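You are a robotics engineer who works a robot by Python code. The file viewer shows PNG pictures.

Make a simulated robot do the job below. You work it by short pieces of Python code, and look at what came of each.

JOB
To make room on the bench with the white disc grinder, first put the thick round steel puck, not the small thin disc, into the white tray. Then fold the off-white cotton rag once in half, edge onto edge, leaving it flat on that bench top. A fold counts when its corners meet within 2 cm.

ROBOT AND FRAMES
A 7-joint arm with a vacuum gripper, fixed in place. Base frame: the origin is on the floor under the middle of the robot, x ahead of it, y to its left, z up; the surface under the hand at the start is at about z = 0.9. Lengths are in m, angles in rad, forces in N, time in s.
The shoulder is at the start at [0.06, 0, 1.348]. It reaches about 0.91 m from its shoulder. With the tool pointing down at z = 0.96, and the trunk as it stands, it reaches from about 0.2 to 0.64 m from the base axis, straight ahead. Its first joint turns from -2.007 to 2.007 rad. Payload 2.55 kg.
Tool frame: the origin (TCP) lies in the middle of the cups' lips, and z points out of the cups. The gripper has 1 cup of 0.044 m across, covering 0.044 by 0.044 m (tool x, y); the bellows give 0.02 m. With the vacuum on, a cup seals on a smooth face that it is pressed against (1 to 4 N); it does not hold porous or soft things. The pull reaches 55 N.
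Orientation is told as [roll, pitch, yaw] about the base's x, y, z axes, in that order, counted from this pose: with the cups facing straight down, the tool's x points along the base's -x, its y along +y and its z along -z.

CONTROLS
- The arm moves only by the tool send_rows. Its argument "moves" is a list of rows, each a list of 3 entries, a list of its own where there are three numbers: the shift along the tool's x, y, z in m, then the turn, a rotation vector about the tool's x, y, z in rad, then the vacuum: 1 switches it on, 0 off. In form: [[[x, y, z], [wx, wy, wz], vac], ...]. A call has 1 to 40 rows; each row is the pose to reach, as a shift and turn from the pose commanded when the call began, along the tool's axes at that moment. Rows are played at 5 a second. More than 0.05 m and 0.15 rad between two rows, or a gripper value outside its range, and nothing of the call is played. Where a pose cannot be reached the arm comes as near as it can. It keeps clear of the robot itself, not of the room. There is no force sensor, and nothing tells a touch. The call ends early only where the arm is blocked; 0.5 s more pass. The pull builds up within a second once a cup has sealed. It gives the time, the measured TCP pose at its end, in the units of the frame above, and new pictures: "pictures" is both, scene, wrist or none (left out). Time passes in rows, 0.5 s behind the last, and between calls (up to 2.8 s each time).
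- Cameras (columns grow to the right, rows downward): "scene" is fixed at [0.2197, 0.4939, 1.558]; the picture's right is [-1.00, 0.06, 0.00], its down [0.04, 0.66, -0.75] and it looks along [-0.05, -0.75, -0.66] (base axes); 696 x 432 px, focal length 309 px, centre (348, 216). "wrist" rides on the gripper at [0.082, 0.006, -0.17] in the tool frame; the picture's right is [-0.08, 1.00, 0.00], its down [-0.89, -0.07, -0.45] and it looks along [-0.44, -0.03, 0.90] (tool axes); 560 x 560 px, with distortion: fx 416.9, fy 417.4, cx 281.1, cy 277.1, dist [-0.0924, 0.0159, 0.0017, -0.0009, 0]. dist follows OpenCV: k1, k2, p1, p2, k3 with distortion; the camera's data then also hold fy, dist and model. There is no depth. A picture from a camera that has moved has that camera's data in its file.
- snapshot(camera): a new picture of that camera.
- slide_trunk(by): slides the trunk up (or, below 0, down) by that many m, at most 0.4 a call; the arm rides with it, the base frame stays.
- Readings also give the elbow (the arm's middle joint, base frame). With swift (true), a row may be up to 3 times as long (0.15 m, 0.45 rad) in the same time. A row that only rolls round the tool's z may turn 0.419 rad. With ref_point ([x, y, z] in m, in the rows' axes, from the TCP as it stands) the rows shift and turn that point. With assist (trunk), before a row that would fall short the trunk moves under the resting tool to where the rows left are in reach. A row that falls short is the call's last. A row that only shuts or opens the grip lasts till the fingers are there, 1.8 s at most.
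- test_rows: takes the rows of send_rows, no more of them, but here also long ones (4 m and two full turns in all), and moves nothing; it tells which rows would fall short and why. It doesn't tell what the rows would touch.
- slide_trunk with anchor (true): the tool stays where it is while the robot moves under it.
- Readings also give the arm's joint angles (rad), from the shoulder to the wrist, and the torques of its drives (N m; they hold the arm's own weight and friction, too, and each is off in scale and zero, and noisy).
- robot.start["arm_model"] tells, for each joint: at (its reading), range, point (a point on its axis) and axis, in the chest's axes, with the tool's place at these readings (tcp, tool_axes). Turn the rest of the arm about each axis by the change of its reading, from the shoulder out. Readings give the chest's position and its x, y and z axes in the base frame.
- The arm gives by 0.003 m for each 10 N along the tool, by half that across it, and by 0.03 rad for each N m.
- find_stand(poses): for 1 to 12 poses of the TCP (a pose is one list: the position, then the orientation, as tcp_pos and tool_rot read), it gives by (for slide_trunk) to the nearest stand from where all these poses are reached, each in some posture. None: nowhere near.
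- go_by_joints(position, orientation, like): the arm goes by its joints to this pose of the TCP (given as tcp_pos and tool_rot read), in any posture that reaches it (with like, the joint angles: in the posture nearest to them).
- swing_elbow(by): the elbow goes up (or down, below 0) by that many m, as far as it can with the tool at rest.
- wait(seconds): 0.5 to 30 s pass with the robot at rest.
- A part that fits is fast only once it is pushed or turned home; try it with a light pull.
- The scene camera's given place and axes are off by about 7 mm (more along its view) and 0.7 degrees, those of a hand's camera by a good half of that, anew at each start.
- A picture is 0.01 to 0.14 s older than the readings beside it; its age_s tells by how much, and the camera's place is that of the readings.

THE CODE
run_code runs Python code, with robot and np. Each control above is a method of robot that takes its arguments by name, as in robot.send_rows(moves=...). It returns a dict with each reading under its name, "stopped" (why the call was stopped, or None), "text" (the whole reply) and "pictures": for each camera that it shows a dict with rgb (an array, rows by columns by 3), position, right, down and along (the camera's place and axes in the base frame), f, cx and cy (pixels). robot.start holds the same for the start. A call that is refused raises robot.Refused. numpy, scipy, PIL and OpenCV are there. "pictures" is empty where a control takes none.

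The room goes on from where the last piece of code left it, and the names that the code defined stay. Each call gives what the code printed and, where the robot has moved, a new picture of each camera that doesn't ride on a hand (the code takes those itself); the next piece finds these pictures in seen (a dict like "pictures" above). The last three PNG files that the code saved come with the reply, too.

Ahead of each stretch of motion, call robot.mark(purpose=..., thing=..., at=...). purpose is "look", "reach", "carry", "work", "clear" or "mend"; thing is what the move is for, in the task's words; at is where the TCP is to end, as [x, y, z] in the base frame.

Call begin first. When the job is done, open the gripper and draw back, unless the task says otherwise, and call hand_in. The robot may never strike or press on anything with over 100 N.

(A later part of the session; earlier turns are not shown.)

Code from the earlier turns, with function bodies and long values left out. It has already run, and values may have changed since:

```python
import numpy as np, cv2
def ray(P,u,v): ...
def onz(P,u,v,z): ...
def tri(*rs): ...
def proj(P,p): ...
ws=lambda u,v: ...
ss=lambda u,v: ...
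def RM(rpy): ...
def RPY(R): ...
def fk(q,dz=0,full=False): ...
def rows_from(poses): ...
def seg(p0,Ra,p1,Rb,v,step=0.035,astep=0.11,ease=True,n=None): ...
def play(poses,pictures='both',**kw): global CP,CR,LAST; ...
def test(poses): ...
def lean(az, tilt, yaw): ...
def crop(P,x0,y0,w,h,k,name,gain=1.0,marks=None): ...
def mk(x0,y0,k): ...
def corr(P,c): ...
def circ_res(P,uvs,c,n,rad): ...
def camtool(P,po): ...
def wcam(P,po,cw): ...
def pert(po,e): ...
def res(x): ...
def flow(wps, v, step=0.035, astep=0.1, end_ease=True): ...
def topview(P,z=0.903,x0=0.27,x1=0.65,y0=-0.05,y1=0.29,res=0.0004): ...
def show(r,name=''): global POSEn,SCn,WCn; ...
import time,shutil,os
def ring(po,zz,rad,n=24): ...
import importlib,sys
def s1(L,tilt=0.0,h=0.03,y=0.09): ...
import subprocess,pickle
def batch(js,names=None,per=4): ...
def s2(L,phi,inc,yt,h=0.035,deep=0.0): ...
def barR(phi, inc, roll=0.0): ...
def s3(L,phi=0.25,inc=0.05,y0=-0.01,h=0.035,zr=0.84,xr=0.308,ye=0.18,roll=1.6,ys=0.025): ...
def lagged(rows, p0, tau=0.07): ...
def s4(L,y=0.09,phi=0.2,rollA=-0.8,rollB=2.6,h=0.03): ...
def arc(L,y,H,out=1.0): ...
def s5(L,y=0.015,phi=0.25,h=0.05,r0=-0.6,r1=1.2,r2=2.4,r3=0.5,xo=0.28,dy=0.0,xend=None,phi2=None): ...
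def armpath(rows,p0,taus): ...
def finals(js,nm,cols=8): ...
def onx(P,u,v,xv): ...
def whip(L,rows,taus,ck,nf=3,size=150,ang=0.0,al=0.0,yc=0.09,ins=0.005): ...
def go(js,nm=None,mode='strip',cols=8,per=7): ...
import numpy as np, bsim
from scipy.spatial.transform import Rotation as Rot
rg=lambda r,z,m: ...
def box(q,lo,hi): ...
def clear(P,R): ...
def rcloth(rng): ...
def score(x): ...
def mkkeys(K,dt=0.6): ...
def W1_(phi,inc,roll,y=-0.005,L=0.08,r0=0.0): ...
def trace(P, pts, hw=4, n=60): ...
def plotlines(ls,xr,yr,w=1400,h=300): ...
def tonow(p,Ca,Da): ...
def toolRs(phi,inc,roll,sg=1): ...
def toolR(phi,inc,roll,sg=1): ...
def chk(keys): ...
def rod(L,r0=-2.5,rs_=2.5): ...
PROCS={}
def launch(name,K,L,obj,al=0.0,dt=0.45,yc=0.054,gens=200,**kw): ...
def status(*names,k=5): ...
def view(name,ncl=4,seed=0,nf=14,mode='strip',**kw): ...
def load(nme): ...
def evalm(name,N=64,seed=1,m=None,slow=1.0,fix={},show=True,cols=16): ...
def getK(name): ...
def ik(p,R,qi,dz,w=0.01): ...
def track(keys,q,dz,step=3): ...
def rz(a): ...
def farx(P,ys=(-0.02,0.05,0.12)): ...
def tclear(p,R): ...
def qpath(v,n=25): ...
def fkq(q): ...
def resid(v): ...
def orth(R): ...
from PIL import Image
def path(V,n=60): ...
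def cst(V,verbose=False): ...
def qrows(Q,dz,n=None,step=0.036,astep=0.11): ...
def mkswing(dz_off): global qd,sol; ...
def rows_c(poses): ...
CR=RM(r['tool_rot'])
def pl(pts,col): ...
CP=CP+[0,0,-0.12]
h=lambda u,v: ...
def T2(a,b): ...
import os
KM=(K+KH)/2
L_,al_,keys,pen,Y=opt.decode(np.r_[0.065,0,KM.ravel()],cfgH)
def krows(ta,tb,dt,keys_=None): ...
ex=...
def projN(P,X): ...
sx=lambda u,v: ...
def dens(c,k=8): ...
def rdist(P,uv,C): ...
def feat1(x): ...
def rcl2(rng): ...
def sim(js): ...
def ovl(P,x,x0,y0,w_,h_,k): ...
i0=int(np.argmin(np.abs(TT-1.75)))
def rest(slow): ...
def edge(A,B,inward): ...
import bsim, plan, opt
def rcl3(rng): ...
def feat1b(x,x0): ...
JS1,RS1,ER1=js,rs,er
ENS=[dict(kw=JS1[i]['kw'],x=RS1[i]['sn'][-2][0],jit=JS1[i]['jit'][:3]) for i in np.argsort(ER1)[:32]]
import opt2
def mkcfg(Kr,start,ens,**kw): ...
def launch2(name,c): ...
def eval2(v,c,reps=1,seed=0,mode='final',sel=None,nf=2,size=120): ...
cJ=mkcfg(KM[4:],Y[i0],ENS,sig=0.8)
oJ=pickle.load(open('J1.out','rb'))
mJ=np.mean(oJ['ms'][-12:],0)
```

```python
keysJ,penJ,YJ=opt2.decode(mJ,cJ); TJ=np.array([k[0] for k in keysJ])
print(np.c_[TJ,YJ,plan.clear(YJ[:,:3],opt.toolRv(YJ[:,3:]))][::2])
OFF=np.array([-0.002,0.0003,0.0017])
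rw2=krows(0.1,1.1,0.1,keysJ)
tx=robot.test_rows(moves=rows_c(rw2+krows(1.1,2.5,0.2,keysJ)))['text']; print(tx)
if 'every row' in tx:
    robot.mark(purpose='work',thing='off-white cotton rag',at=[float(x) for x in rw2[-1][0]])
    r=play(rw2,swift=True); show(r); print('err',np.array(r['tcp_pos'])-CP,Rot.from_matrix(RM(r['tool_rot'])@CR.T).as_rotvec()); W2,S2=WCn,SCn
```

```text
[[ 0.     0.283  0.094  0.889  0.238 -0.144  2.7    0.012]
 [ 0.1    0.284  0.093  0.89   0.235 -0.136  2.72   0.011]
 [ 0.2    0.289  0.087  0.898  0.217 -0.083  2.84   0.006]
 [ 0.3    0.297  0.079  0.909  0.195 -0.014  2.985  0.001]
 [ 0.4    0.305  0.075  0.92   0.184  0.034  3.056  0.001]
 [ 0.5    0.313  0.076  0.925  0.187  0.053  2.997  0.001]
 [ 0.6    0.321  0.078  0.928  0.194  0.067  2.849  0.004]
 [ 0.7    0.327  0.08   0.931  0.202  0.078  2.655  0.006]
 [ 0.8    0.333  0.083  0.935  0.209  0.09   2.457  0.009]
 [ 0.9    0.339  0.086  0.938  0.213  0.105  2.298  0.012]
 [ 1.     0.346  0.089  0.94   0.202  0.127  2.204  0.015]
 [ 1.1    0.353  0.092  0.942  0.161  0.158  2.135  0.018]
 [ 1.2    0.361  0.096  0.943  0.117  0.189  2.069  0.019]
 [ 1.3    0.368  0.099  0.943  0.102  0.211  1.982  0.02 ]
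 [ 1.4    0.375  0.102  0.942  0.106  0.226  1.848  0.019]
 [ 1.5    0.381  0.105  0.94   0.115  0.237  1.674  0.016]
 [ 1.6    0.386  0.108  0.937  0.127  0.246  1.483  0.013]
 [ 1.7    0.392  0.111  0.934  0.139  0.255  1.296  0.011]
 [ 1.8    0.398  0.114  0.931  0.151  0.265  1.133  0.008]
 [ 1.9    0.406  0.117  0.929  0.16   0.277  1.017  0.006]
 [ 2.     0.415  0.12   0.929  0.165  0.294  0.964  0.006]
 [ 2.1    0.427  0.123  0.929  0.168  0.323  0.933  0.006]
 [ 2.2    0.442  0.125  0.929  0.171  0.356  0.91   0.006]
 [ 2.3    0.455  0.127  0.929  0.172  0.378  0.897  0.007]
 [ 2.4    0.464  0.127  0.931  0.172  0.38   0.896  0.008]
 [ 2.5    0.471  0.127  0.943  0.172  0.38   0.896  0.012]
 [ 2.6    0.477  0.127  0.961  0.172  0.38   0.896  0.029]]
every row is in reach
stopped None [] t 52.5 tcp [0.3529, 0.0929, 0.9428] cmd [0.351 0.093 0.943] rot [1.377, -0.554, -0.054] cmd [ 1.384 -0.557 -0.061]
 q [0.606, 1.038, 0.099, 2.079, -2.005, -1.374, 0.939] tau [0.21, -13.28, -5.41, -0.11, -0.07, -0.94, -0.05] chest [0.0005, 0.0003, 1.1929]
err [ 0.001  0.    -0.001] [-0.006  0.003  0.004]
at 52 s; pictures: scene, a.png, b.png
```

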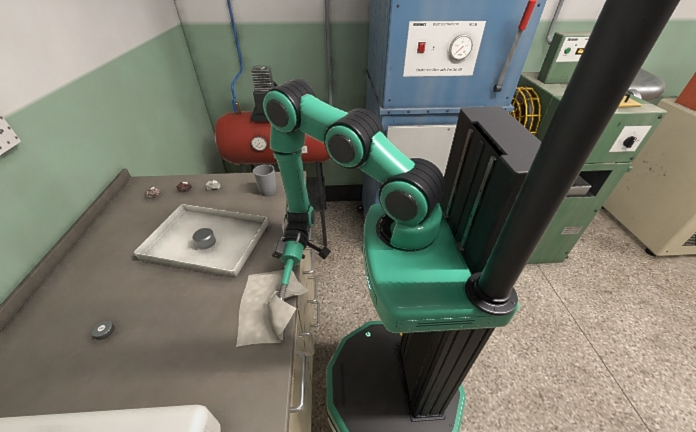

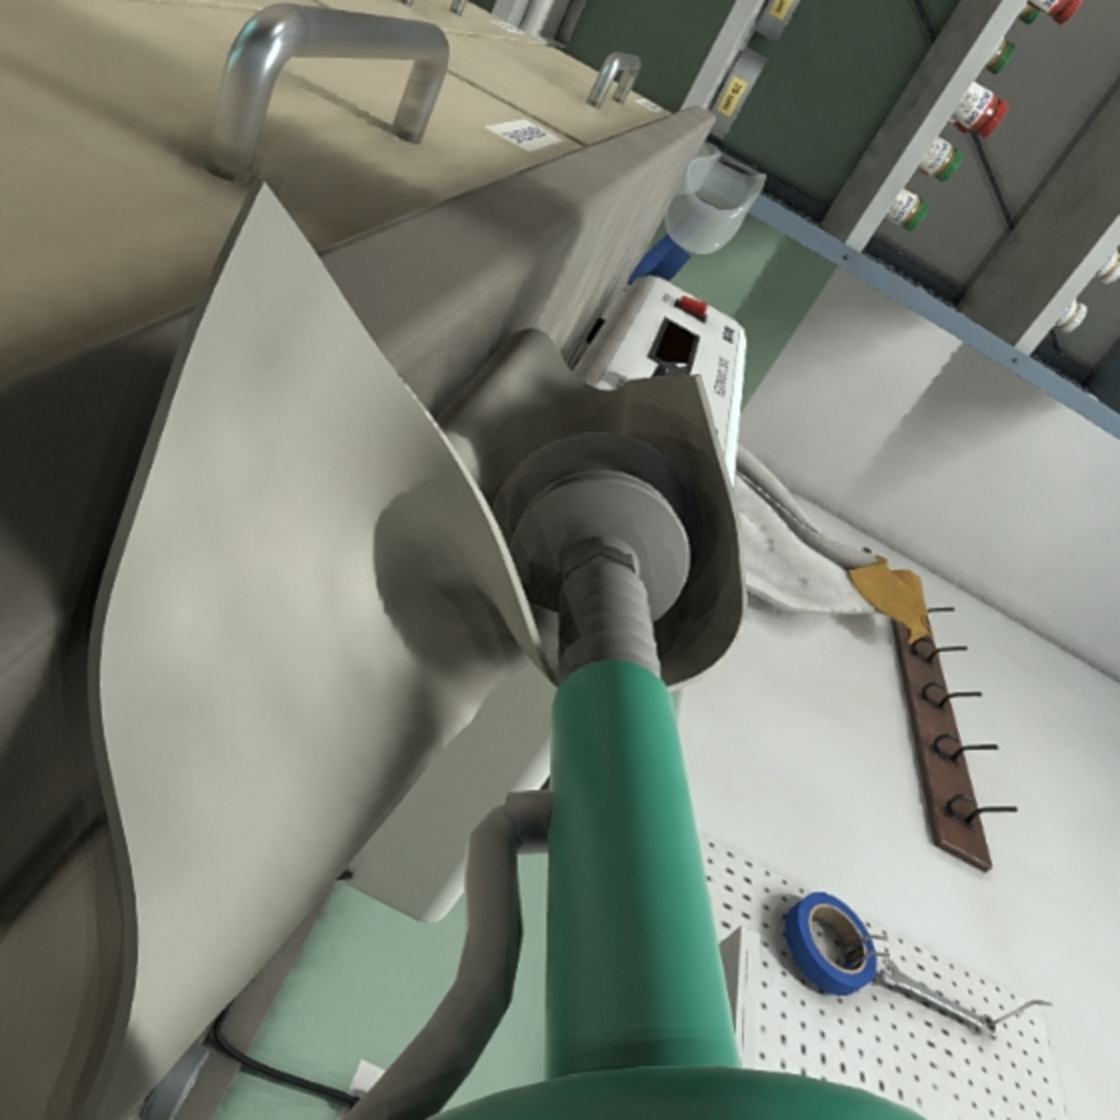

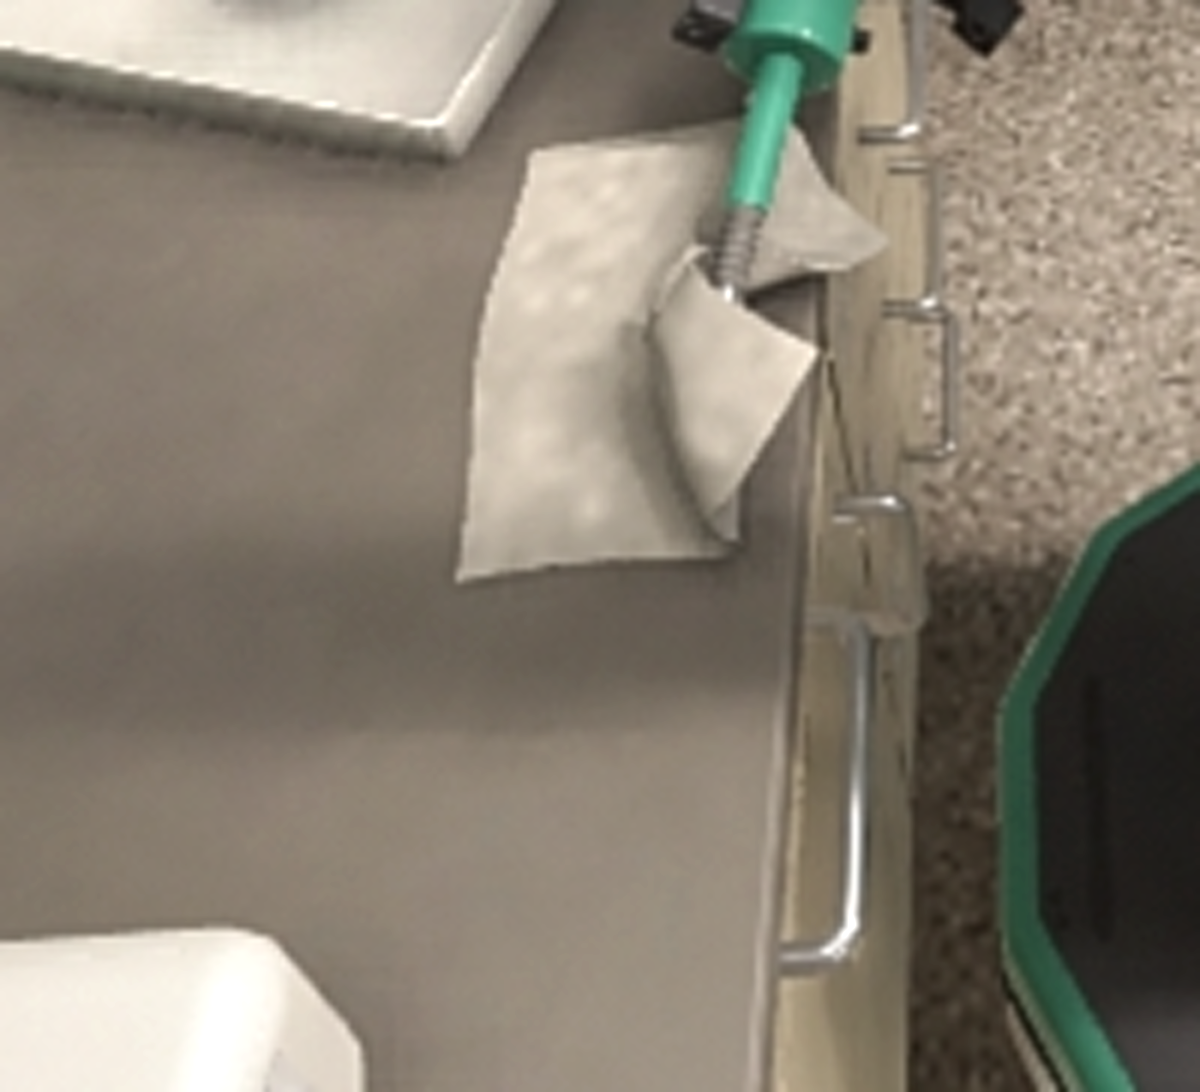

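```python
w=robot.snapshot(camera='wrist'); s=robot.snapshot(camera='scene')
r2=dict(r); r2['pictures']={**w['pictures'],**s['pictures']}; show(r2); W2b,S2b=WCn,SCn
print(np.abs(W2b['rgb'].astype(int)-W2['rgb']).mean())
t1=ex[-1][0]
ex2=ex+[(t1+0.14*(i+1),p-OFF,R) for i,(p,R,_) in enumerate(rw2)]; ex2.append((ex2[-1][0]+0.45,ex2[-1][1],ex2[-1][2]))
H=lambda l:[h(*p) for p in l]; SX=lambda l:[sx(*p) for p in l]
def feat2(x):
    hem,ym,yp=dens(x[0]),dens(x[:,0]),dens(x[:,-1])
    return np.r_[1.5*rdist(W2b,H([(265,183)]),x[0,:1]),1.5*rdist(W2b,H([(700,378)]),x[0,-1:]),1.5*rdist(S2b,SX([(888,240)]),x[0,:1]),1.5*rdist(S2b,SX([(818,352)]),x[0,-1:]),
      rdist(W2b,H([(400,380),(510,570),(552,680),(725,655),(735,500)]),hem),rdist(W2b,H([(140,480),(105,780),(130,1030)]),ym),rdist(W2b,H([(610,390),(530,328)]),yp),
      rdist(S2b,SX([(745,305),(698,255),(800,272)]),hem),rdist(S2b,SX([(712,515),(738,545),(640,560)]),yp),rdist(S2b,SX([(830,190),(795,125)]),ym),rdist(S2b,SX([(530,152)]),x[-1,:1]),rdist(S2b,SX([(457,582)]),x[-1,-1:])]
def rcl4(rng):
    k=opt.rcloth(rng); k.update(n=int(rng.choice([10,11,12,12,13,13,13,14,14,15])),flip=bool(rng.random()<0.06),c=rng.uniform(0.014,0.023),mub=rng.uniform(0.28,0.7),mut=rng.uniform(0.85,2.0),mus=rng.uniform(0.4,1.3),muc=rng.uniform(0.3,1.0),shear=float(rng.choice([1,1,0.3])),warp=float(rng.choice([1,1,1,0.5]))); return k
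def runfit(js):
    rs=sim(js); T=js[0]['keys'][-1][0]+0.1; k1=int(np.ceil((t1-0.15)/T*20))
    e1=np.array([np.sqrt((feat1b(r_['sn'][k1][0],r_['sn'][0][0])**2).mean()) for r_ in rs]); e2=np.array([np.sqrt((feat2(r_['sn'][-2][0])**2).mean()) for r_ in rs])
    for r_ in rs: r_.pop('im')
    return rs,np.nan_to_num(e1,nan=1),np.nan_to_num(e2,nan=1)
mkj=lambda kw,jit,al:dict(L=0.066+jit[3],al=al,yc=0.054,keys=[(t,p+jit[:3],R) for t,p,R in ex2],kw=kw,nf=22,sig=14,jit=jit,size=20)
rng=np.random.default_rng(23); t0=time.time()
js=[mkj(JS1[i]['kw'],JS1[i]['jit'],JS1[i]['al']) for i in np.argsort(ER1)[:96]]+[mkj(rcl4(rng),opt.rj(rng)*[0.8,0.6,0.8,0.8],rng.normal(0,0.008)) for i in range(416)]
rs,e1,e2=runfit(js); print(time.time()-t0)
def rep(js,rs,e1,e2,k=24):
    er=np.sqrt(0.35*e1**2+0.65*e2**2); o=np.argsort(er)
    for i in o[:k]: print(i,round(e1[i]*1e3,1),round(e2[i]*1e3,1),{k:round(float(v),4) for k,v in js[i]['kw'].items() if k not in('parts','seed','damp')},js[i]['kw']['parts'][:2,:2].ravel()[1:3],(js[i]['jit']*1e3).round(1))
    ims=[np.hstack([ovl(W2b,rs[i]['sn'][-2][0],0,60,500,500,1),ovl(S2b,rs[i]['sn'][-2][0],228,258,100,100,5)]) for i in o[:4]]
    Image.fromarray(np.vstack([np.hstack(ims[:2]),np.hstack(ims[2:])])).save('a.png'); return er
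ER2=rep(js,rs,e1,e2); JS2,RS2,E21,E22=js,rs,e1,e2
```

```text
4.993645833333333
627.7567667961121
43 2.7 7.4 {'n': 14.0, 'flip': 0.0, 'c': 0.0154, 'rad': 0.0013, 'mub': 0.3139, 'mut': 1.809, 'mus': 0.9361, 'muc': 0.5603, 'shear': 1.0, 'warp': 1.0} [-0.014  0.018] [ 0.6 -2.9  1.1 -0.8]
345 2.6 7.6 {'n': 14.0, 'flip': 0.0, 'c': 0.0201, 'rad': 0.0016, 'mub': 0.4622, 'mut': 1.6475, 'mus': 0.9084, 'muc': 0.5064, 'shear': 0.3, 'warp': 1.0} [-0.014  0.018] [ 0.7 -0.9 -0.6 -0.2]
2 2.0 8.0 {'n': 13.0, 'flip': 0.0, 'c': 0.0157, 'rad': 0.0016, 'mub': 0.3419, 'mut': 1.1507, 'mus': 0.8739, 'muc': 0.7411, 'shear': 1.0, 'warp': 0.5} [-0.014  0.018] [ 0.1  1.   0.4 -0.7]
402 3.6 8.0 {'n': 12.0, 'flip': 0.0, 'c': 0.018, 'rad': 0.0013, 'mub': 0.549, 'mut': 1.3545, 'mus': 1.2446, 'muc': 0.8096, 'shear': 1.0, 'warp': 0.5} [-0.008  0.018] [ 0.9  0.1  0.2 -0.5]
441 3.6 8.3 {'n': 13.0, 'flip': 0.0, 'c': 0.0152, 'rad': 0.0012, 'mub': 0.6638, 'mut': 1.8953, 'mus': 1.0012, 'muc': 0.6527, 'shear': 1.0, 'warp': 0.5} [-0.008  0.018] [ 0.8 -2.6  1.  -1.8]
246 2.6 8.5 {'n': 13.0, 'flip': 0.0, 'c': 0.0155, 'rad': 0.0017, 'mub': 0.4397, 'mut': 1.2543, 'mus': 0.6926, 'muc': 0.9376, 'shear': 0.3, 'warp': 0.5} [-0.014  0.018] [ 1.  -1.3  0.4 -0.5]
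55 2.8 8.5 {'n': 13.0, 'flip': 0.0, 'c': 0.0149, 'rad': 0.0017, 'mub': 0.4923, 'mut': 1.6316, 'mus': 0.9859, 'muc': 0.8616, 'shear': 1.0, 'warp': 1.0} [-0.008  0.018] [-1.2 -3.7  0.9  1.5]
7 2.2 8.6 {'n': 13.0, 'flip': 0.0, 'c': 0.0167, 'rad': 0.0014, 'mub': 0.4611, 'mut': 1.5594, 'mus': 1.0574, 'muc': 0.8925, 'shear': 0.3, 'warp': 0.5} [-0.014  0.018] [-0.3 -2.3 -0.4 -0.3]
95 3.1 8.5 {'n': 13.0, 'flip': 0.0, 'c': 0.0169, 'rad': 0.0016, 'mub': 0.5191, 'mut': 1.6542, 'mus': 1.0844, 'muc': 0.5785, 'shear': 1.0, 'warp': 1.0} [-0.014  0.018] [-0.4 -1.7  0.6  0.3]
8 2.2 8.6 {'n': 13.0, 'flip': 0.0, 'c': 0.0149, 'rad': 0.0013, 'mub': 0.4803, 'mut': 1.6844, 'mus': 0.7748, 'muc': 0.4361, 'shear': 1.0, 'warp': 1.0} [-0.014  0.018] [-0.9 -0.9  0.  -0.9]
451 3.6 8.4 {'n': 14.0, 'flip': 0.0, 'c': 0.0156, 'rad': 0.0017, 'mub': 0.5778, 'mut': 1.9775, 'mus': 0.6997, 'muc': 0.6519, 'shear': 1.0, 'warp': 1.0} [-0.008  0.018] [ 1.5  0.  -0.5  2.1]
14 2.3 8.7 {'n': 13.0, 'flip': 0.0, 'c': 0.016, 'rad': 0.0016, 'mub': 0.5274, 'mut': 1.8848, 'mus': 1.083, 'muc': 0.6174, 'shear': 0.3, 'warp': 1.0} [-0.014  0.018] [ 0.  -0.7 -0.3 -0.4]
460 3.7 8.5 {'n': 14.0, 'flip': 0.0, 'c': 0.0203, 'rad': 0.0012, 'mub': 0.4692, 'mut': 1.7499, 'mus': 0.8659, 'muc': 0.3192, 'shear': 1.0, 'warp': 1.0} [-0.008  0.018] [ 0.2 -0.7 -0.3 -0.8]
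16 2.3 8.8 {'n': 13.0, 'flip': 0.0, 'c': 0.0154, 'rad': 0.0016, 'mub': 0.4271, 'mut': 1.6664, 'mus': 1.1437, 'muc': 0.6577, 'shear': 0.3, 'warp': 1.0} [-0.014  0.018] [-0.3 -0.7 -0.7 -3.5]
384 3.4 8.6 {'n': 14.0, 'flip': 0.0, 'c': 0.0165, 'rad': 0.0015, 'mub': 0.6924, 'mut': 1.0362, 'mus': 0.5662, 'muc': 0.9511, 'shear': 1.0, 'warp': 1.0} [-0.008  0.018] [ 0.9 -0.4  0.8  0.6]
313 2.1 8.9 {'n': 12.0, 'flip': 0.0, 'c': 0.0162, 'rad': 0.0011, 'mub': 0.5146, 'mut': 1.3057, 'mus': 1.122, 'muc': 0.3637, 'shear': 1.0, 'warp': 1.0} [-0.014  0.018] [0.4 1.  0.7 2. ]
214 2.7 9.0 {'n': 14.0, 'flip': 0.0, 'c': 0.0164, 'rad': 0.0015, 'mub': 0.5654, 'mut': 1.7347, 'mus': 1.2707, 'muc': 0.4218, 'shear': 1.0, 'warp': 1.0} [-0.014  0.018] [-0.1  0.1  0.5  0.7]
215 2.4 9.2 {'n': 13.0, 'flip': 0.0, 'c': 0.0151, 'rad': 0.0015, 'mub': 0.4639, 'mut': 1.0954, 'mus': 0.7277, 'muc': 0.4395, 'shear': 1.0, 'warp': 1.0} [-0.008  0.018] [ 0.7 -1.5  0.5  0.9]
487 4.2 8.8 {'n': 14.0, 'flip': 0.0, 'c': 0.0195, 'rad': 0.0018, 'mub': 0.5957, 'mut': 1.7605, 'mus': 1.0967, 'muc': 0.3597, 'shear': 1.0, 'warp': 1.0} [-0.007  0.012] [-0.6 -1.4 -0.  -1.8]
54 2.8 9.2 {'n': 12.0, 'flip': 0.0, 'c': 0.0175, 'rad': 0.0014, 'mub': 0.5938, 'mut': 1.5619, 'mus': 1.0834, 'muc': 0.4413, 'shear': 0.3, 'warp': 1.0} [-0.007  0.012] [-0.7 -1.2 -0.4  1.2]
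355 4.4 9.0 {'n': 12.0, 'flip': 0.0, 'c': 0.0176, 'rad': 0.0017, 'mub': 0.5505, 'mut': 1.5188, 'mus': 1.257, 'muc': 0.4935, 'shear': 1.0, 'warp': 1.0} [-0.014  0.018] [-0.5  3.9  0.  -1.8]
176 2.9 9.4 {'n': 12.0, 'flip': 0.0, 'c': 0.0169, 'rad': 0.0018, 'mub': 0.4975, 'mut': 1.6511, 'mus': 1.2779, 'muc': 0.9695, 'shear': 1.0, 'warp': 1.0} [-0.008  0.018] [-0.4  0.6  1.  -0.3]
297 5.0 8.9 {'n': 11.0, 'flip': 0.0, 'c': 0.0183, 'rad': 0.0011, 'mub': 0.4571, 'mut': 1.2199, 'mus': 0.6775, 'muc': 0.7403, 'shear': 0.3, 'warp': 1.0} [-0.007  0.012] [ 0.9 -0.5 -2.  -0.8]
200 4.0 9.2 {'n': 14.0, 'flip': 0.0, 'c': 0.0197, 'rad': 0.0011, 'mub': 0.5628, 'mut': 1.8746, 'mus': 1.2109, 'muc': 0.7204, 'shear': 1.0, 'warp': 1.0} [-0.008  0.018] [ 0.3  1.2 -1.4 -0.3]
at 53 s; pictures: b.png, a.png
```

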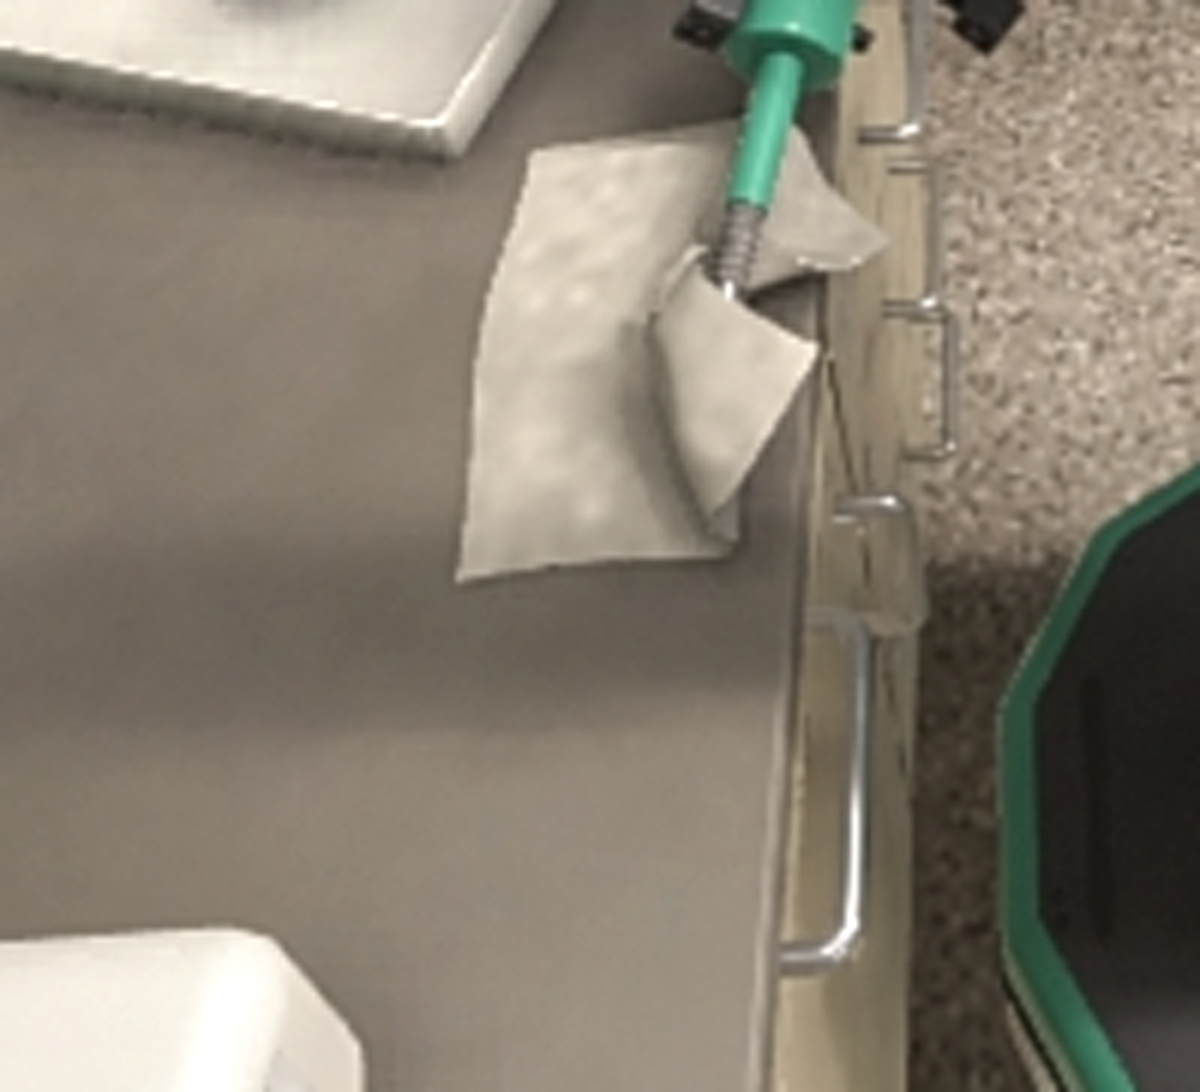

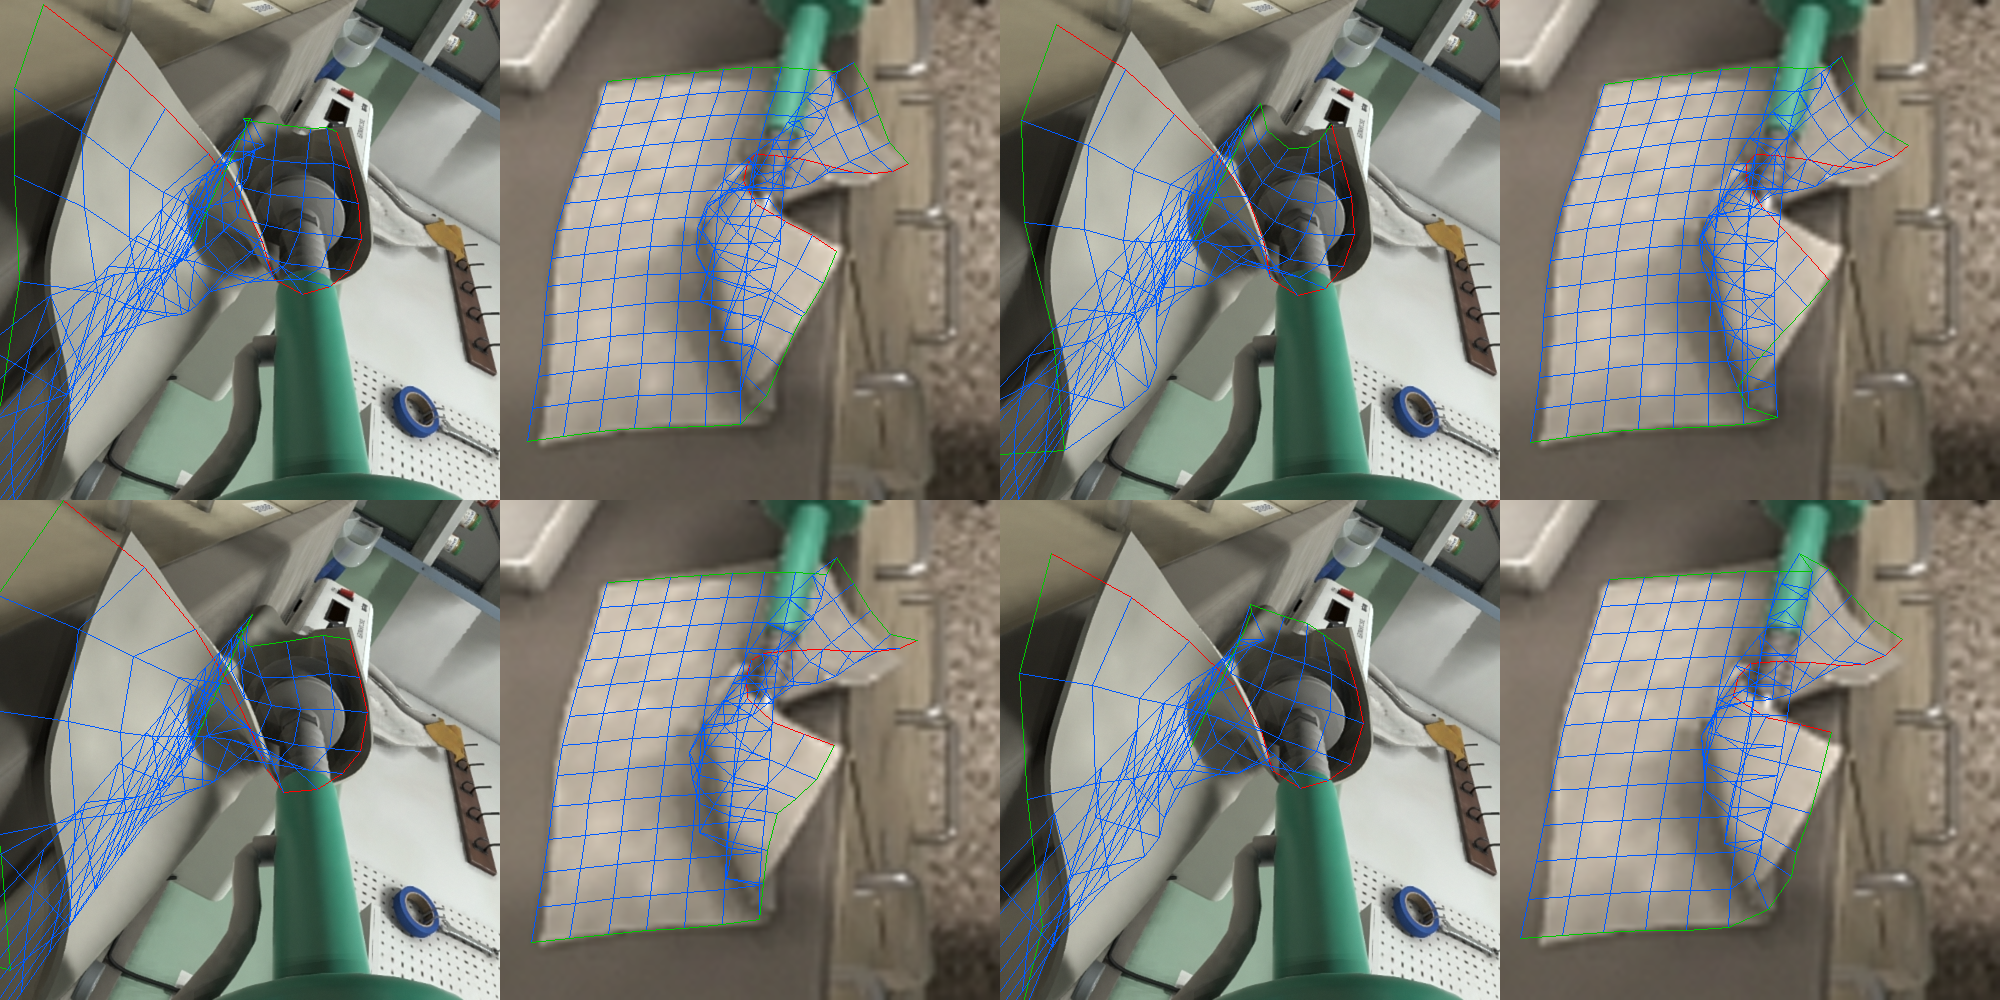

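```python
Image.fromarray(np.hstack([cv2.resize(W2['rgb'],None,fx=1.7,fy=1.7),cv2.resize(W2b['rgb'],None,fx=1.7,fy=1.7)])).save('b.png')
print(tri(ray(W2b,*h(265,183)),ray(S2b,*sx(890,241))),tri(ray(W2b,*h(700,378)),ray(S2b,*sx(818,347))))
for i in np.argsort(ER2)[:6]: x=RS2[i]['sn'][-2][0]; print(x[0,0],x[0,-1])
import scipy.stats as st
for k in ('n','flip','c','rad','mub','mut','mus','muc','shear','warp','damp'): print(k,round(st.spearmanr([float(j['kw'][k]) for j in JS2[96:]],E22[96:])[0],2),end='; ')
print(np.percentile(E22,[10,50,90]))
```

```text
(array([0.291, 0.009, 0.894]), [np.float64(0.0012), np.float64(0.0012)]) (array([0.312, 0.092, 0.944]), [np.float64(0.0002), np.float64(0.0002)])
[0.29  0.002 0.881] [0.315 0.091 0.94 ]
[ 0.289 -0.004  0.888] [0.318 0.104 0.938]
[ 0.285 -0.006  0.89 ] [0.316 0.092 0.946]
[ 0.293 -0.007  0.89 ] [0.317 0.084 0.946]
[ 0.284 -0.001  0.887] [0.316 0.088 0.939]
[ 0.286 -0.004  0.891] [0.315 0.091 0.94 ]
n -0.26; flip 0.25; c 0.31; rad 0.03; mub -0.0; mut -0.05; mus -0.06; muc 0.09; shear 0.12; warp -0.03; damp -0.08; [0.01  0.013 0.031]
at 53 s; pictures: b.png
```

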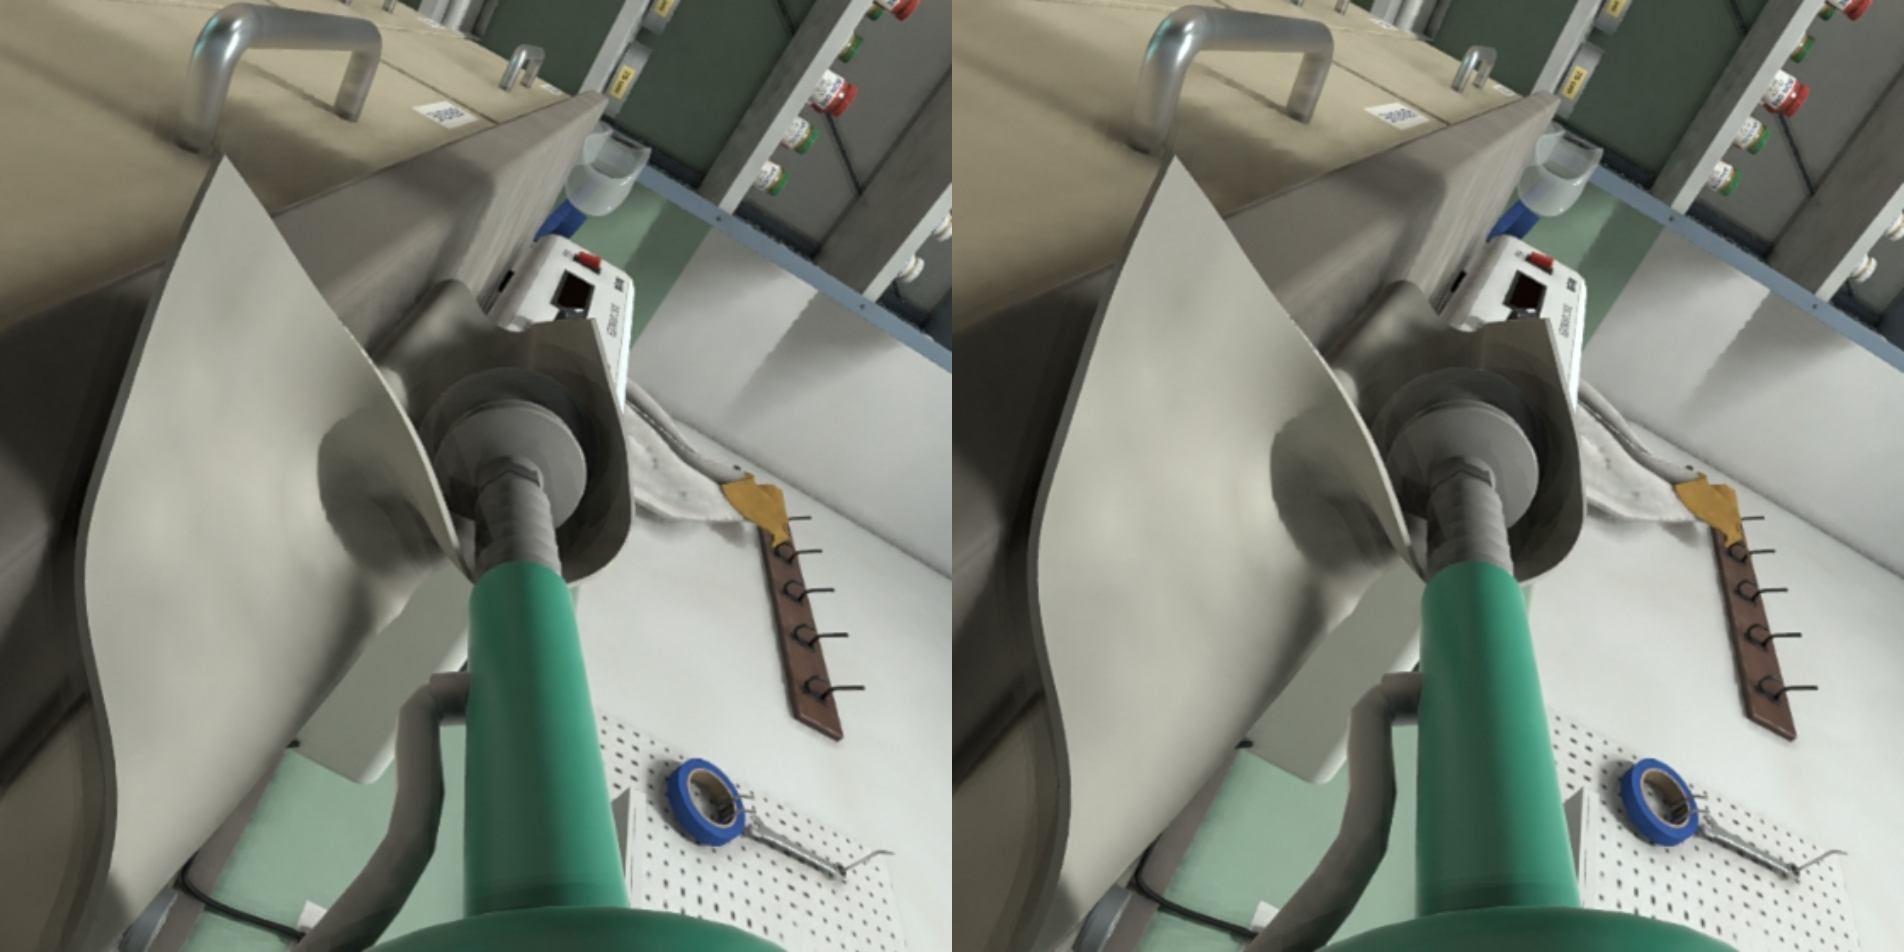

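```python
s=open('bsim.py').read()
if "g('ks')" not in s:
    s=s.replace("g('shear')[s.ee],1)*1.2e5","g('shear')[s.ee],1)*1.2e5*g('ks')[s.ee]").replace("DEF=dict(","DEF=dict(ks=1,"); open('bsim.py','w').write(s)
for m_ in ('bsim','plan','opt','opt2'): sys.modules.pop(m_,None)
import bsim, plan, opt, opt2
def mut(j,rng,s=1.0):
    k=dict(j['kw']); k['parts']=k['parts'].copy(); k.setdefault('ks',1.0)
    for key,sd,lo,hi in [('c',0.1,0.009,0.026),('mub',0.2,0.2,1.0),('mut',0.2,0.7,2.2),('mus',0.25,0.3,1.6),('muc',0.3,0.2,1.2),('rad',0.2,0.0008,0.003),('shear',0.7,0.03,1),('ks',0.7,0.03,1),('damp',0.3,1,15)]:
        k[key]=float(np.clip(k[key]*np.exp(rng.normal()*sd*s),lo,hi))
    if rng.random()<0.3: k['n']=int(np.clip(k['n']+rng.choice([-1,1]),10,16))
    if rng.random()<0.2: k['warp']=float(rng.choice([0,0.5,1]))
    k['parts'][0,1]=np.clip(k['parts'][0,1]+rng.normal()*0.003*s,-0.024,-0.007); k['parts'][1,0]=np.clip(k['parts'][1,0]+rng.normal()*0.002*s,0.011,0.02); k['seed']=int(rng.integers(1e6))
    return mkj(k,0.8*j['jit']+0.6*opt.rj(rng)*[0.9,0.8,0.9,0.9],0.8*j['al']+0.6*rng.normal(0,0.008))
rng=np.random.default_rng(31); t0=time.time()
for it in range(6):
    top=np.argsort(ER2)[:24]; js=[mut(JS2[i],rng) for i in np.tile(top,8)]
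    rs,e1,e2=runfit(js); keep=np.argsort(ER2)[:64]
    JS2=[JS2[i] for i in keep]+js; RS2=[RS2[i] for i in keep]+rs; E21=np.r_[E21[keep],e1]; E22=np.r_[E22[keep],e2]; ER2=np.sqrt(0.35*E21**2+0.65*E22**2); print(it,np.sort(ER2)[[0,8,24]]*1e3,time.time()-t0)
ER2=rep(JS2,RS2,E21,E22)
```

```text
0 [5.875 6.567 7.115] 197.56812453269958
1 [5.658 6.35  7.022] 379.04414105415344
2 [5.658 6.331 6.772] 561.2603070735931
3 [5.658 6.298 6.567] 804.9014253616333
4 [5.187 6.141 6.444] 1052.6848583221436
5 [5.187 6.141 6.414] 1264.8739712238312
0 2.6 6.1 {'n': 14.0, 'flip': 0.0, 'c': 0.0166, 'rad': 0.0021, 'mub': 0.4384, 'mut': 1.635, 'mus': 0.7366, 'muc': 0.5065, 'shear': 1.0, 'warp': 1.0, 'ks': 1.0} [-0.017  0.015] [ 0.6  0.2  0.5 -0.4]
1 3.0 6.7 {'n': 14.0, 'flip': 0.0, 'c': 0.0171, 'rad': 0.0018, 'mub': 0.4972, 'mut': 1.1072, 'mus': 0.7225, 'muc': 0.4196, 'shear': 1.0, 'warp': 1.0, 'ks': 1.0} [-0.014  0.017] [-0.6 -1.1  0.9  1.4]
2 3.3 6.8 {'n': 14.0, 'flip': 0.0, 'c': 0.016, 'rad': 0.0022, 'mub': 0.4163, 'mut': 1.6711, 'mus': 1.5088, 'muc': 0.2686, 'shear': 1.0, 'warp': 1.0, 'ks': 1.0} [-0.019  0.017] [ 1.4  0.9  2.  -1.7]
3 3.2 6.9 {'n': 13.0, 'flip': 0.0, 'c': 0.017, 'rad': 0.0015, 'mub': 0.5594, 'mut': 1.8098, 'mus': 1.204, 'muc': 0.7798, 'shear': 1.0, 'warp': 1.0, 'ks': 0.5226} [-0.021  0.018] [-0.  -1.4  0.1 -3.1]
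4 2.5 7.2 {'n': 14.0, 'flip': 0.0, 'c': 0.0152, 'rad': 0.0018, 'mub': 0.2705, 'mut': 1.6634, 'mus': 1.0522, 'muc': 0.2507, 'shear': 1.0, 'warp': 1.0, 'ks': 1.0} [-0.018  0.018] [ 1.5 -0.8  1.1 -2.1]
5 2.0 7.4 {'n': 14.0, 'flip': 0.0, 'c': 0.0181, 'rad': 0.0018, 'mub': 0.3268, 'mut': 1.396, 'mus': 1.0789, 'muc': 0.5185, 'shear': 1.0, 'warp': 1.0, 'ks': 1.0} [-0.011  0.02 ] [ 0.8 -3.1  0.5 -0.9]
6 2.0 7.4 {'n': 14.0, 'flip': 0.0, 'c': 0.019, 'rad': 0.0021, 'mub': 0.3639, 'mut': 1.8879, 'mus': 0.9895, 'muc': 0.8137, 'shear': 0.4847, 'warp': 1.0, 'ks': 1.0} [-0.009  0.014] [ 0.5 -3.2  0.7 -0. ]
7 2.7 7.3 {'n': 13.0, 'flip': 0.0, 'c': 0.0175, 'rad': 0.0011, 'mub': 0.3353, 'mut': 1.6081, 'mus': 0.6287, 'muc': 0.3419, 'shear': 0.4208, 'warp': 0.5, 'ks': 0.5229} [-0.017  0.019] [ 1.4 -4.8 -0.3 -0. ]
8 2.7 7.4 {'n': 14.0, 'flip': 0.0, 'c': 0.0154, 'rad': 0.0013, 'mub': 0.3139, 'mut': 1.809, 'mus': 0.9361, 'muc': 0.5603, 'shear': 1.0, 'warp': 1.0} [-0.014  0.018] [ 0.6 -2.9  1.1 -0.8]
9 4.3 7.0 {'n': 14.0, 'flip': 0.0, 'c': 0.0199, 'rad': 0.0016, 'mub': 0.4486, 'mut': 1.8955, 'mus': 0.5288, 'muc': 0.2686, 'shear': 1.0, 'warp': 1.0, 'ks': 1.0} [-0.011  0.019] [ 1.  -1.7  2.1 -2.5]
155 3.4 7.3 {'n': 13.0, 'flip': 0.0, 'c': 0.0143, 'rad': 0.001, 'mub': 0.3416, 'mut': 2.0751, 'mus': 1.1171, 'muc': 0.5073, 'shear': 0.7739, 'warp': 1.0, 'ks': 0.932} [-0.023  0.019] [-0.3 -0.   1.  -0.9]
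10 3.3 7.3 {'n': 14.0, 'flip': 0.0, 'c': 0.0197, 'rad': 0.0016, 'mub': 0.4342, 'mut': 2.2, 'mus': 0.6407, 'muc': 0.3255, 'shear': 1.0, 'warp': 1.0, 'ks': 1.0} [-0.012  0.018] [ 0.9 -1.1  0.8 -2.1]
186 3.3 7.4 {'n': 14.0, 'flip': 0.0, 'c': 0.0156, 'rad': 0.0026, 'mub': 0.48, 'mut': 1.7634, 'mus': 1.0691, 'muc': 0.417, 'shear': 1.0, 'warp': 1.0, 'ks': 1.0} [-0.02   0.017] [0.7 0.5 1.9 0.8]
11 3.2 7.4 {'n': 14.0, 'flip': 0.0, 'c': 0.0147, 'rad': 0.0023, 'mub': 0.4553, 'mut': 1.1819, 'mus': 1.5315, 'muc': 0.3985, 'shear': 1.0, 'warp': 1.0, 'ks': 1.0} [-0.018  0.018] [ 1.1  0.1  2.8 -0.1]
12 3.3 7.4 {'n': 12.0, 'flip': 0.0, 'c': 0.0182, 'rad': 0.0018, 'mub': 0.4881, 'mut': 2.2, 'mus': 1.6, 'muc': 0.9565, 'shear': 0.6185, 'warp': 1.0, 'ks': 0.6125} [-0.02  0.02] [-0.2 -1.3 -1.  -2.8]
13 1.8 7.7 {'n': 13.0, 'flip': 0.0, 'c': 0.016, 'rad': 0.0024, 'mub': 0.3639, 'mut': 2.0683, 'mus': 1.4587, 'muc': 0.5189, 'shear': 0.9251, 'warp': 0.5, 'ks': 1.0} [-0.017  0.019] [-0.4 -0.3 -1.7  1.9]
204 3.2 7.5 {'n': 13.0, 'flip': 0.0, 'c': 0.0161, 'rad': 0.0018, 'mub': 0.5835, 'mut': 1.6592, 'mus': 1.3685, 'muc': 1.0379, 'shear': 1.0, 'warp': 1.0, 'ks': 1.0} [-0.019  0.017] [ 0.   0.2  0.4 -0.9]
14 4.1 7.2 {'n': 14.0, 'flip': 0.0, 'c': 0.0182, 'rad': 0.0018, 'mub': 0.4763, 'mut': 0.8759, 'mus': 0.7193, 'muc': 0.6103, 'shear': 1.0, 'warp': 1.0, 'ks': 1.0} [-0.011  0.018] [ 0.4  0.3  2.2 -2. ]
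15 3.2 7.5 {'n': 14.0, 'flip': 0.0, 'c': 0.0186, 'rad': 0.0018, 'mub': 0.4766, 'mut': 1.9087, 'mus': 0.4776, 'muc': 0.2638, 'shear': 1.0, 'warp': 1.0, 'ks': 0.8103} [-0.012  0.019] [ 0.6 -1.7 -0.4 -1.4]
16 2.6 7.6 {'n': 13.0, 'flip': 0.0, 'c': 0.015, 'rad': 0.0012, 'mub': 0.3862, 'mut': 0.9834, 'mus': 1.0874, 'muc': 0.6271, 'shear': 1.0, 'warp': 0.5, 'ks': 1.0} [-0.016  0.018] [-0.6 -0.2  1.7 -2.9]
17 2.6 7.6 {'n': 14.0, 'flip': 0.0, 'c': 0.0201, 'rad': 0.0016, 'mub': 0.4622, 'mut': 1.6475, 'mus': 0.9084, 'muc': 0.5064, 'shear': 0.3, 'warp': 1.0} [-0.014  0.018] [ 0.7 -0.9 -0.6 -0.2]
18 3.4 7.5 {'n': 14.0, 'flip': 0.0, 'c': 0.0145, 'rad': 0.0022, 'mub': 0.4088, 'mut': 1.1271, 'mus': 1.5605, 'muc': 0.3574, 'shear': 1.0, 'warp': 1.0, 'ks': 1.0} [-0.018  0.019] [ 1.3  0.8  2.4 -1.3]
19 3.5 7.5 {'n': 13.0, 'flip': 0.0, 'c': 0.0147, 'rad': 0.0008, 'mub': 0.3846, 'mut': 2.1071, 'mus': 1.2644, 'muc': 0.5162, 'shear': 0.4132, 'warp': 1.0, 'ks': 1.0} [-0.024  0.019] [-0.2  0.3  1.  -0.4]
168 2.8 7.7 {'n': 13.0, 'flip': 0.0, 'c': 0.0162, 'rad': 0.0012, 'mub': 0.3822, 'mut': 1.7205, 'mus': 0.8392, 'muc': 0.7205, 'shear': 0.8049, 'warp': 1.0, 'ks': 1.0} [-0.013  0.02 ] [ 0.5 -3.5  1.3 -0.2]
at 53 s; pictures: a.png
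```

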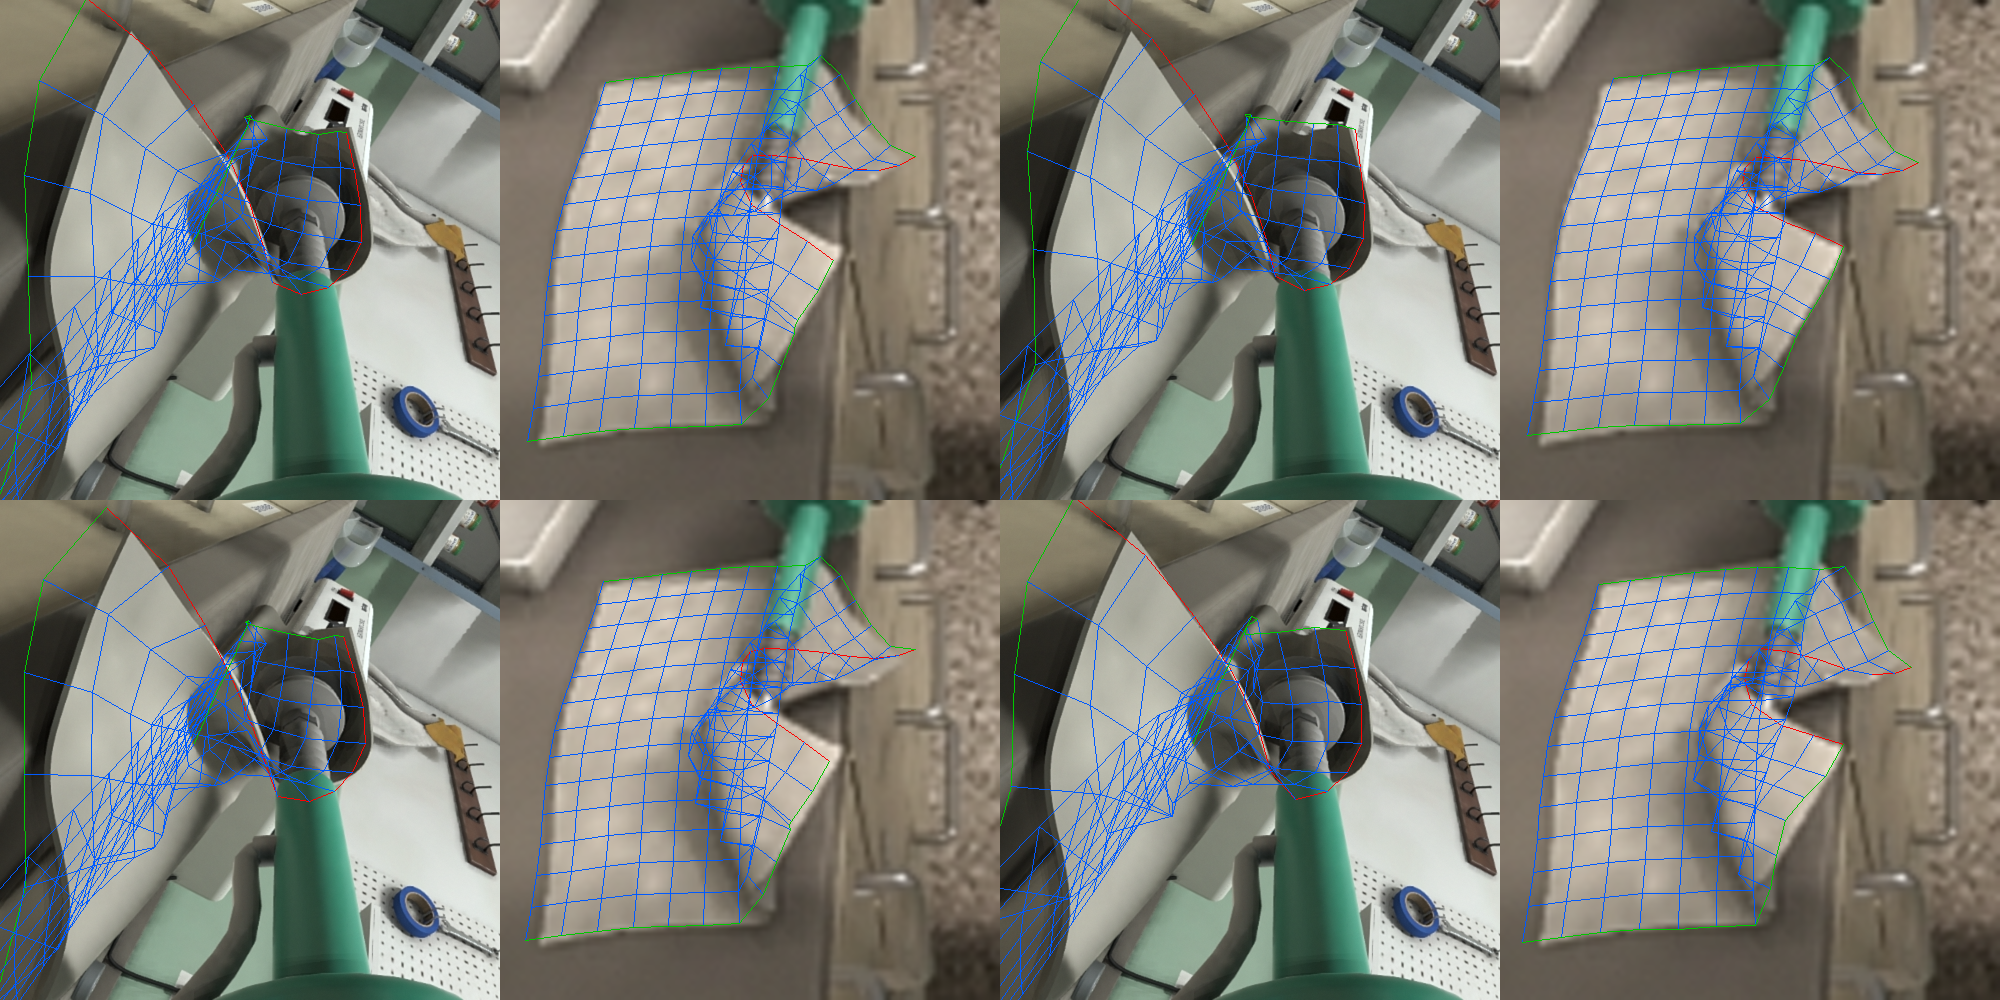

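```python
ENS2=[dict(kw=JS2[i]['kw'],x=RS2[i]['sn'][-2][0],jit=JS2[i]['jit'][:3]) for i in np.argsort(ER2)[:48]]
i1=int(np.argmin(np.abs(TJ-1.1)))
K3=np.vstack([YJ[int(np.argmin(np.abs(TJ-1.45)))],mJ.reshape(-1,6)[3:]]); print(K3)
cK=mkcfg(K3,YJ[i1],ENS2,sig=0.8)
js,rs=eval2(cK['v0'],cK); Image.open('a.png').save('b.png')
js,rs=eval2(cK['v0'],cK,mode='strip',sel=[0,1,2,3],nf=14,size=130)
```

```text
[[0.378 0.104 0.941 0.11  0.232 1.765]
 [0.412 0.119 0.929 0.164 0.288 0.974]
 [0.459 0.127 0.929 0.172 0.38  0.896]]
s 20
pen 0.0013 T 1.6 cost 0.0266 corners ok 0.6041666666666666 zmax 0.909
s 4
pen 0.0013 T 1.6 cost 0.0301 corners ok 0.75 zmax 0.917
at 53 s; pictures: b.png, a.png
```

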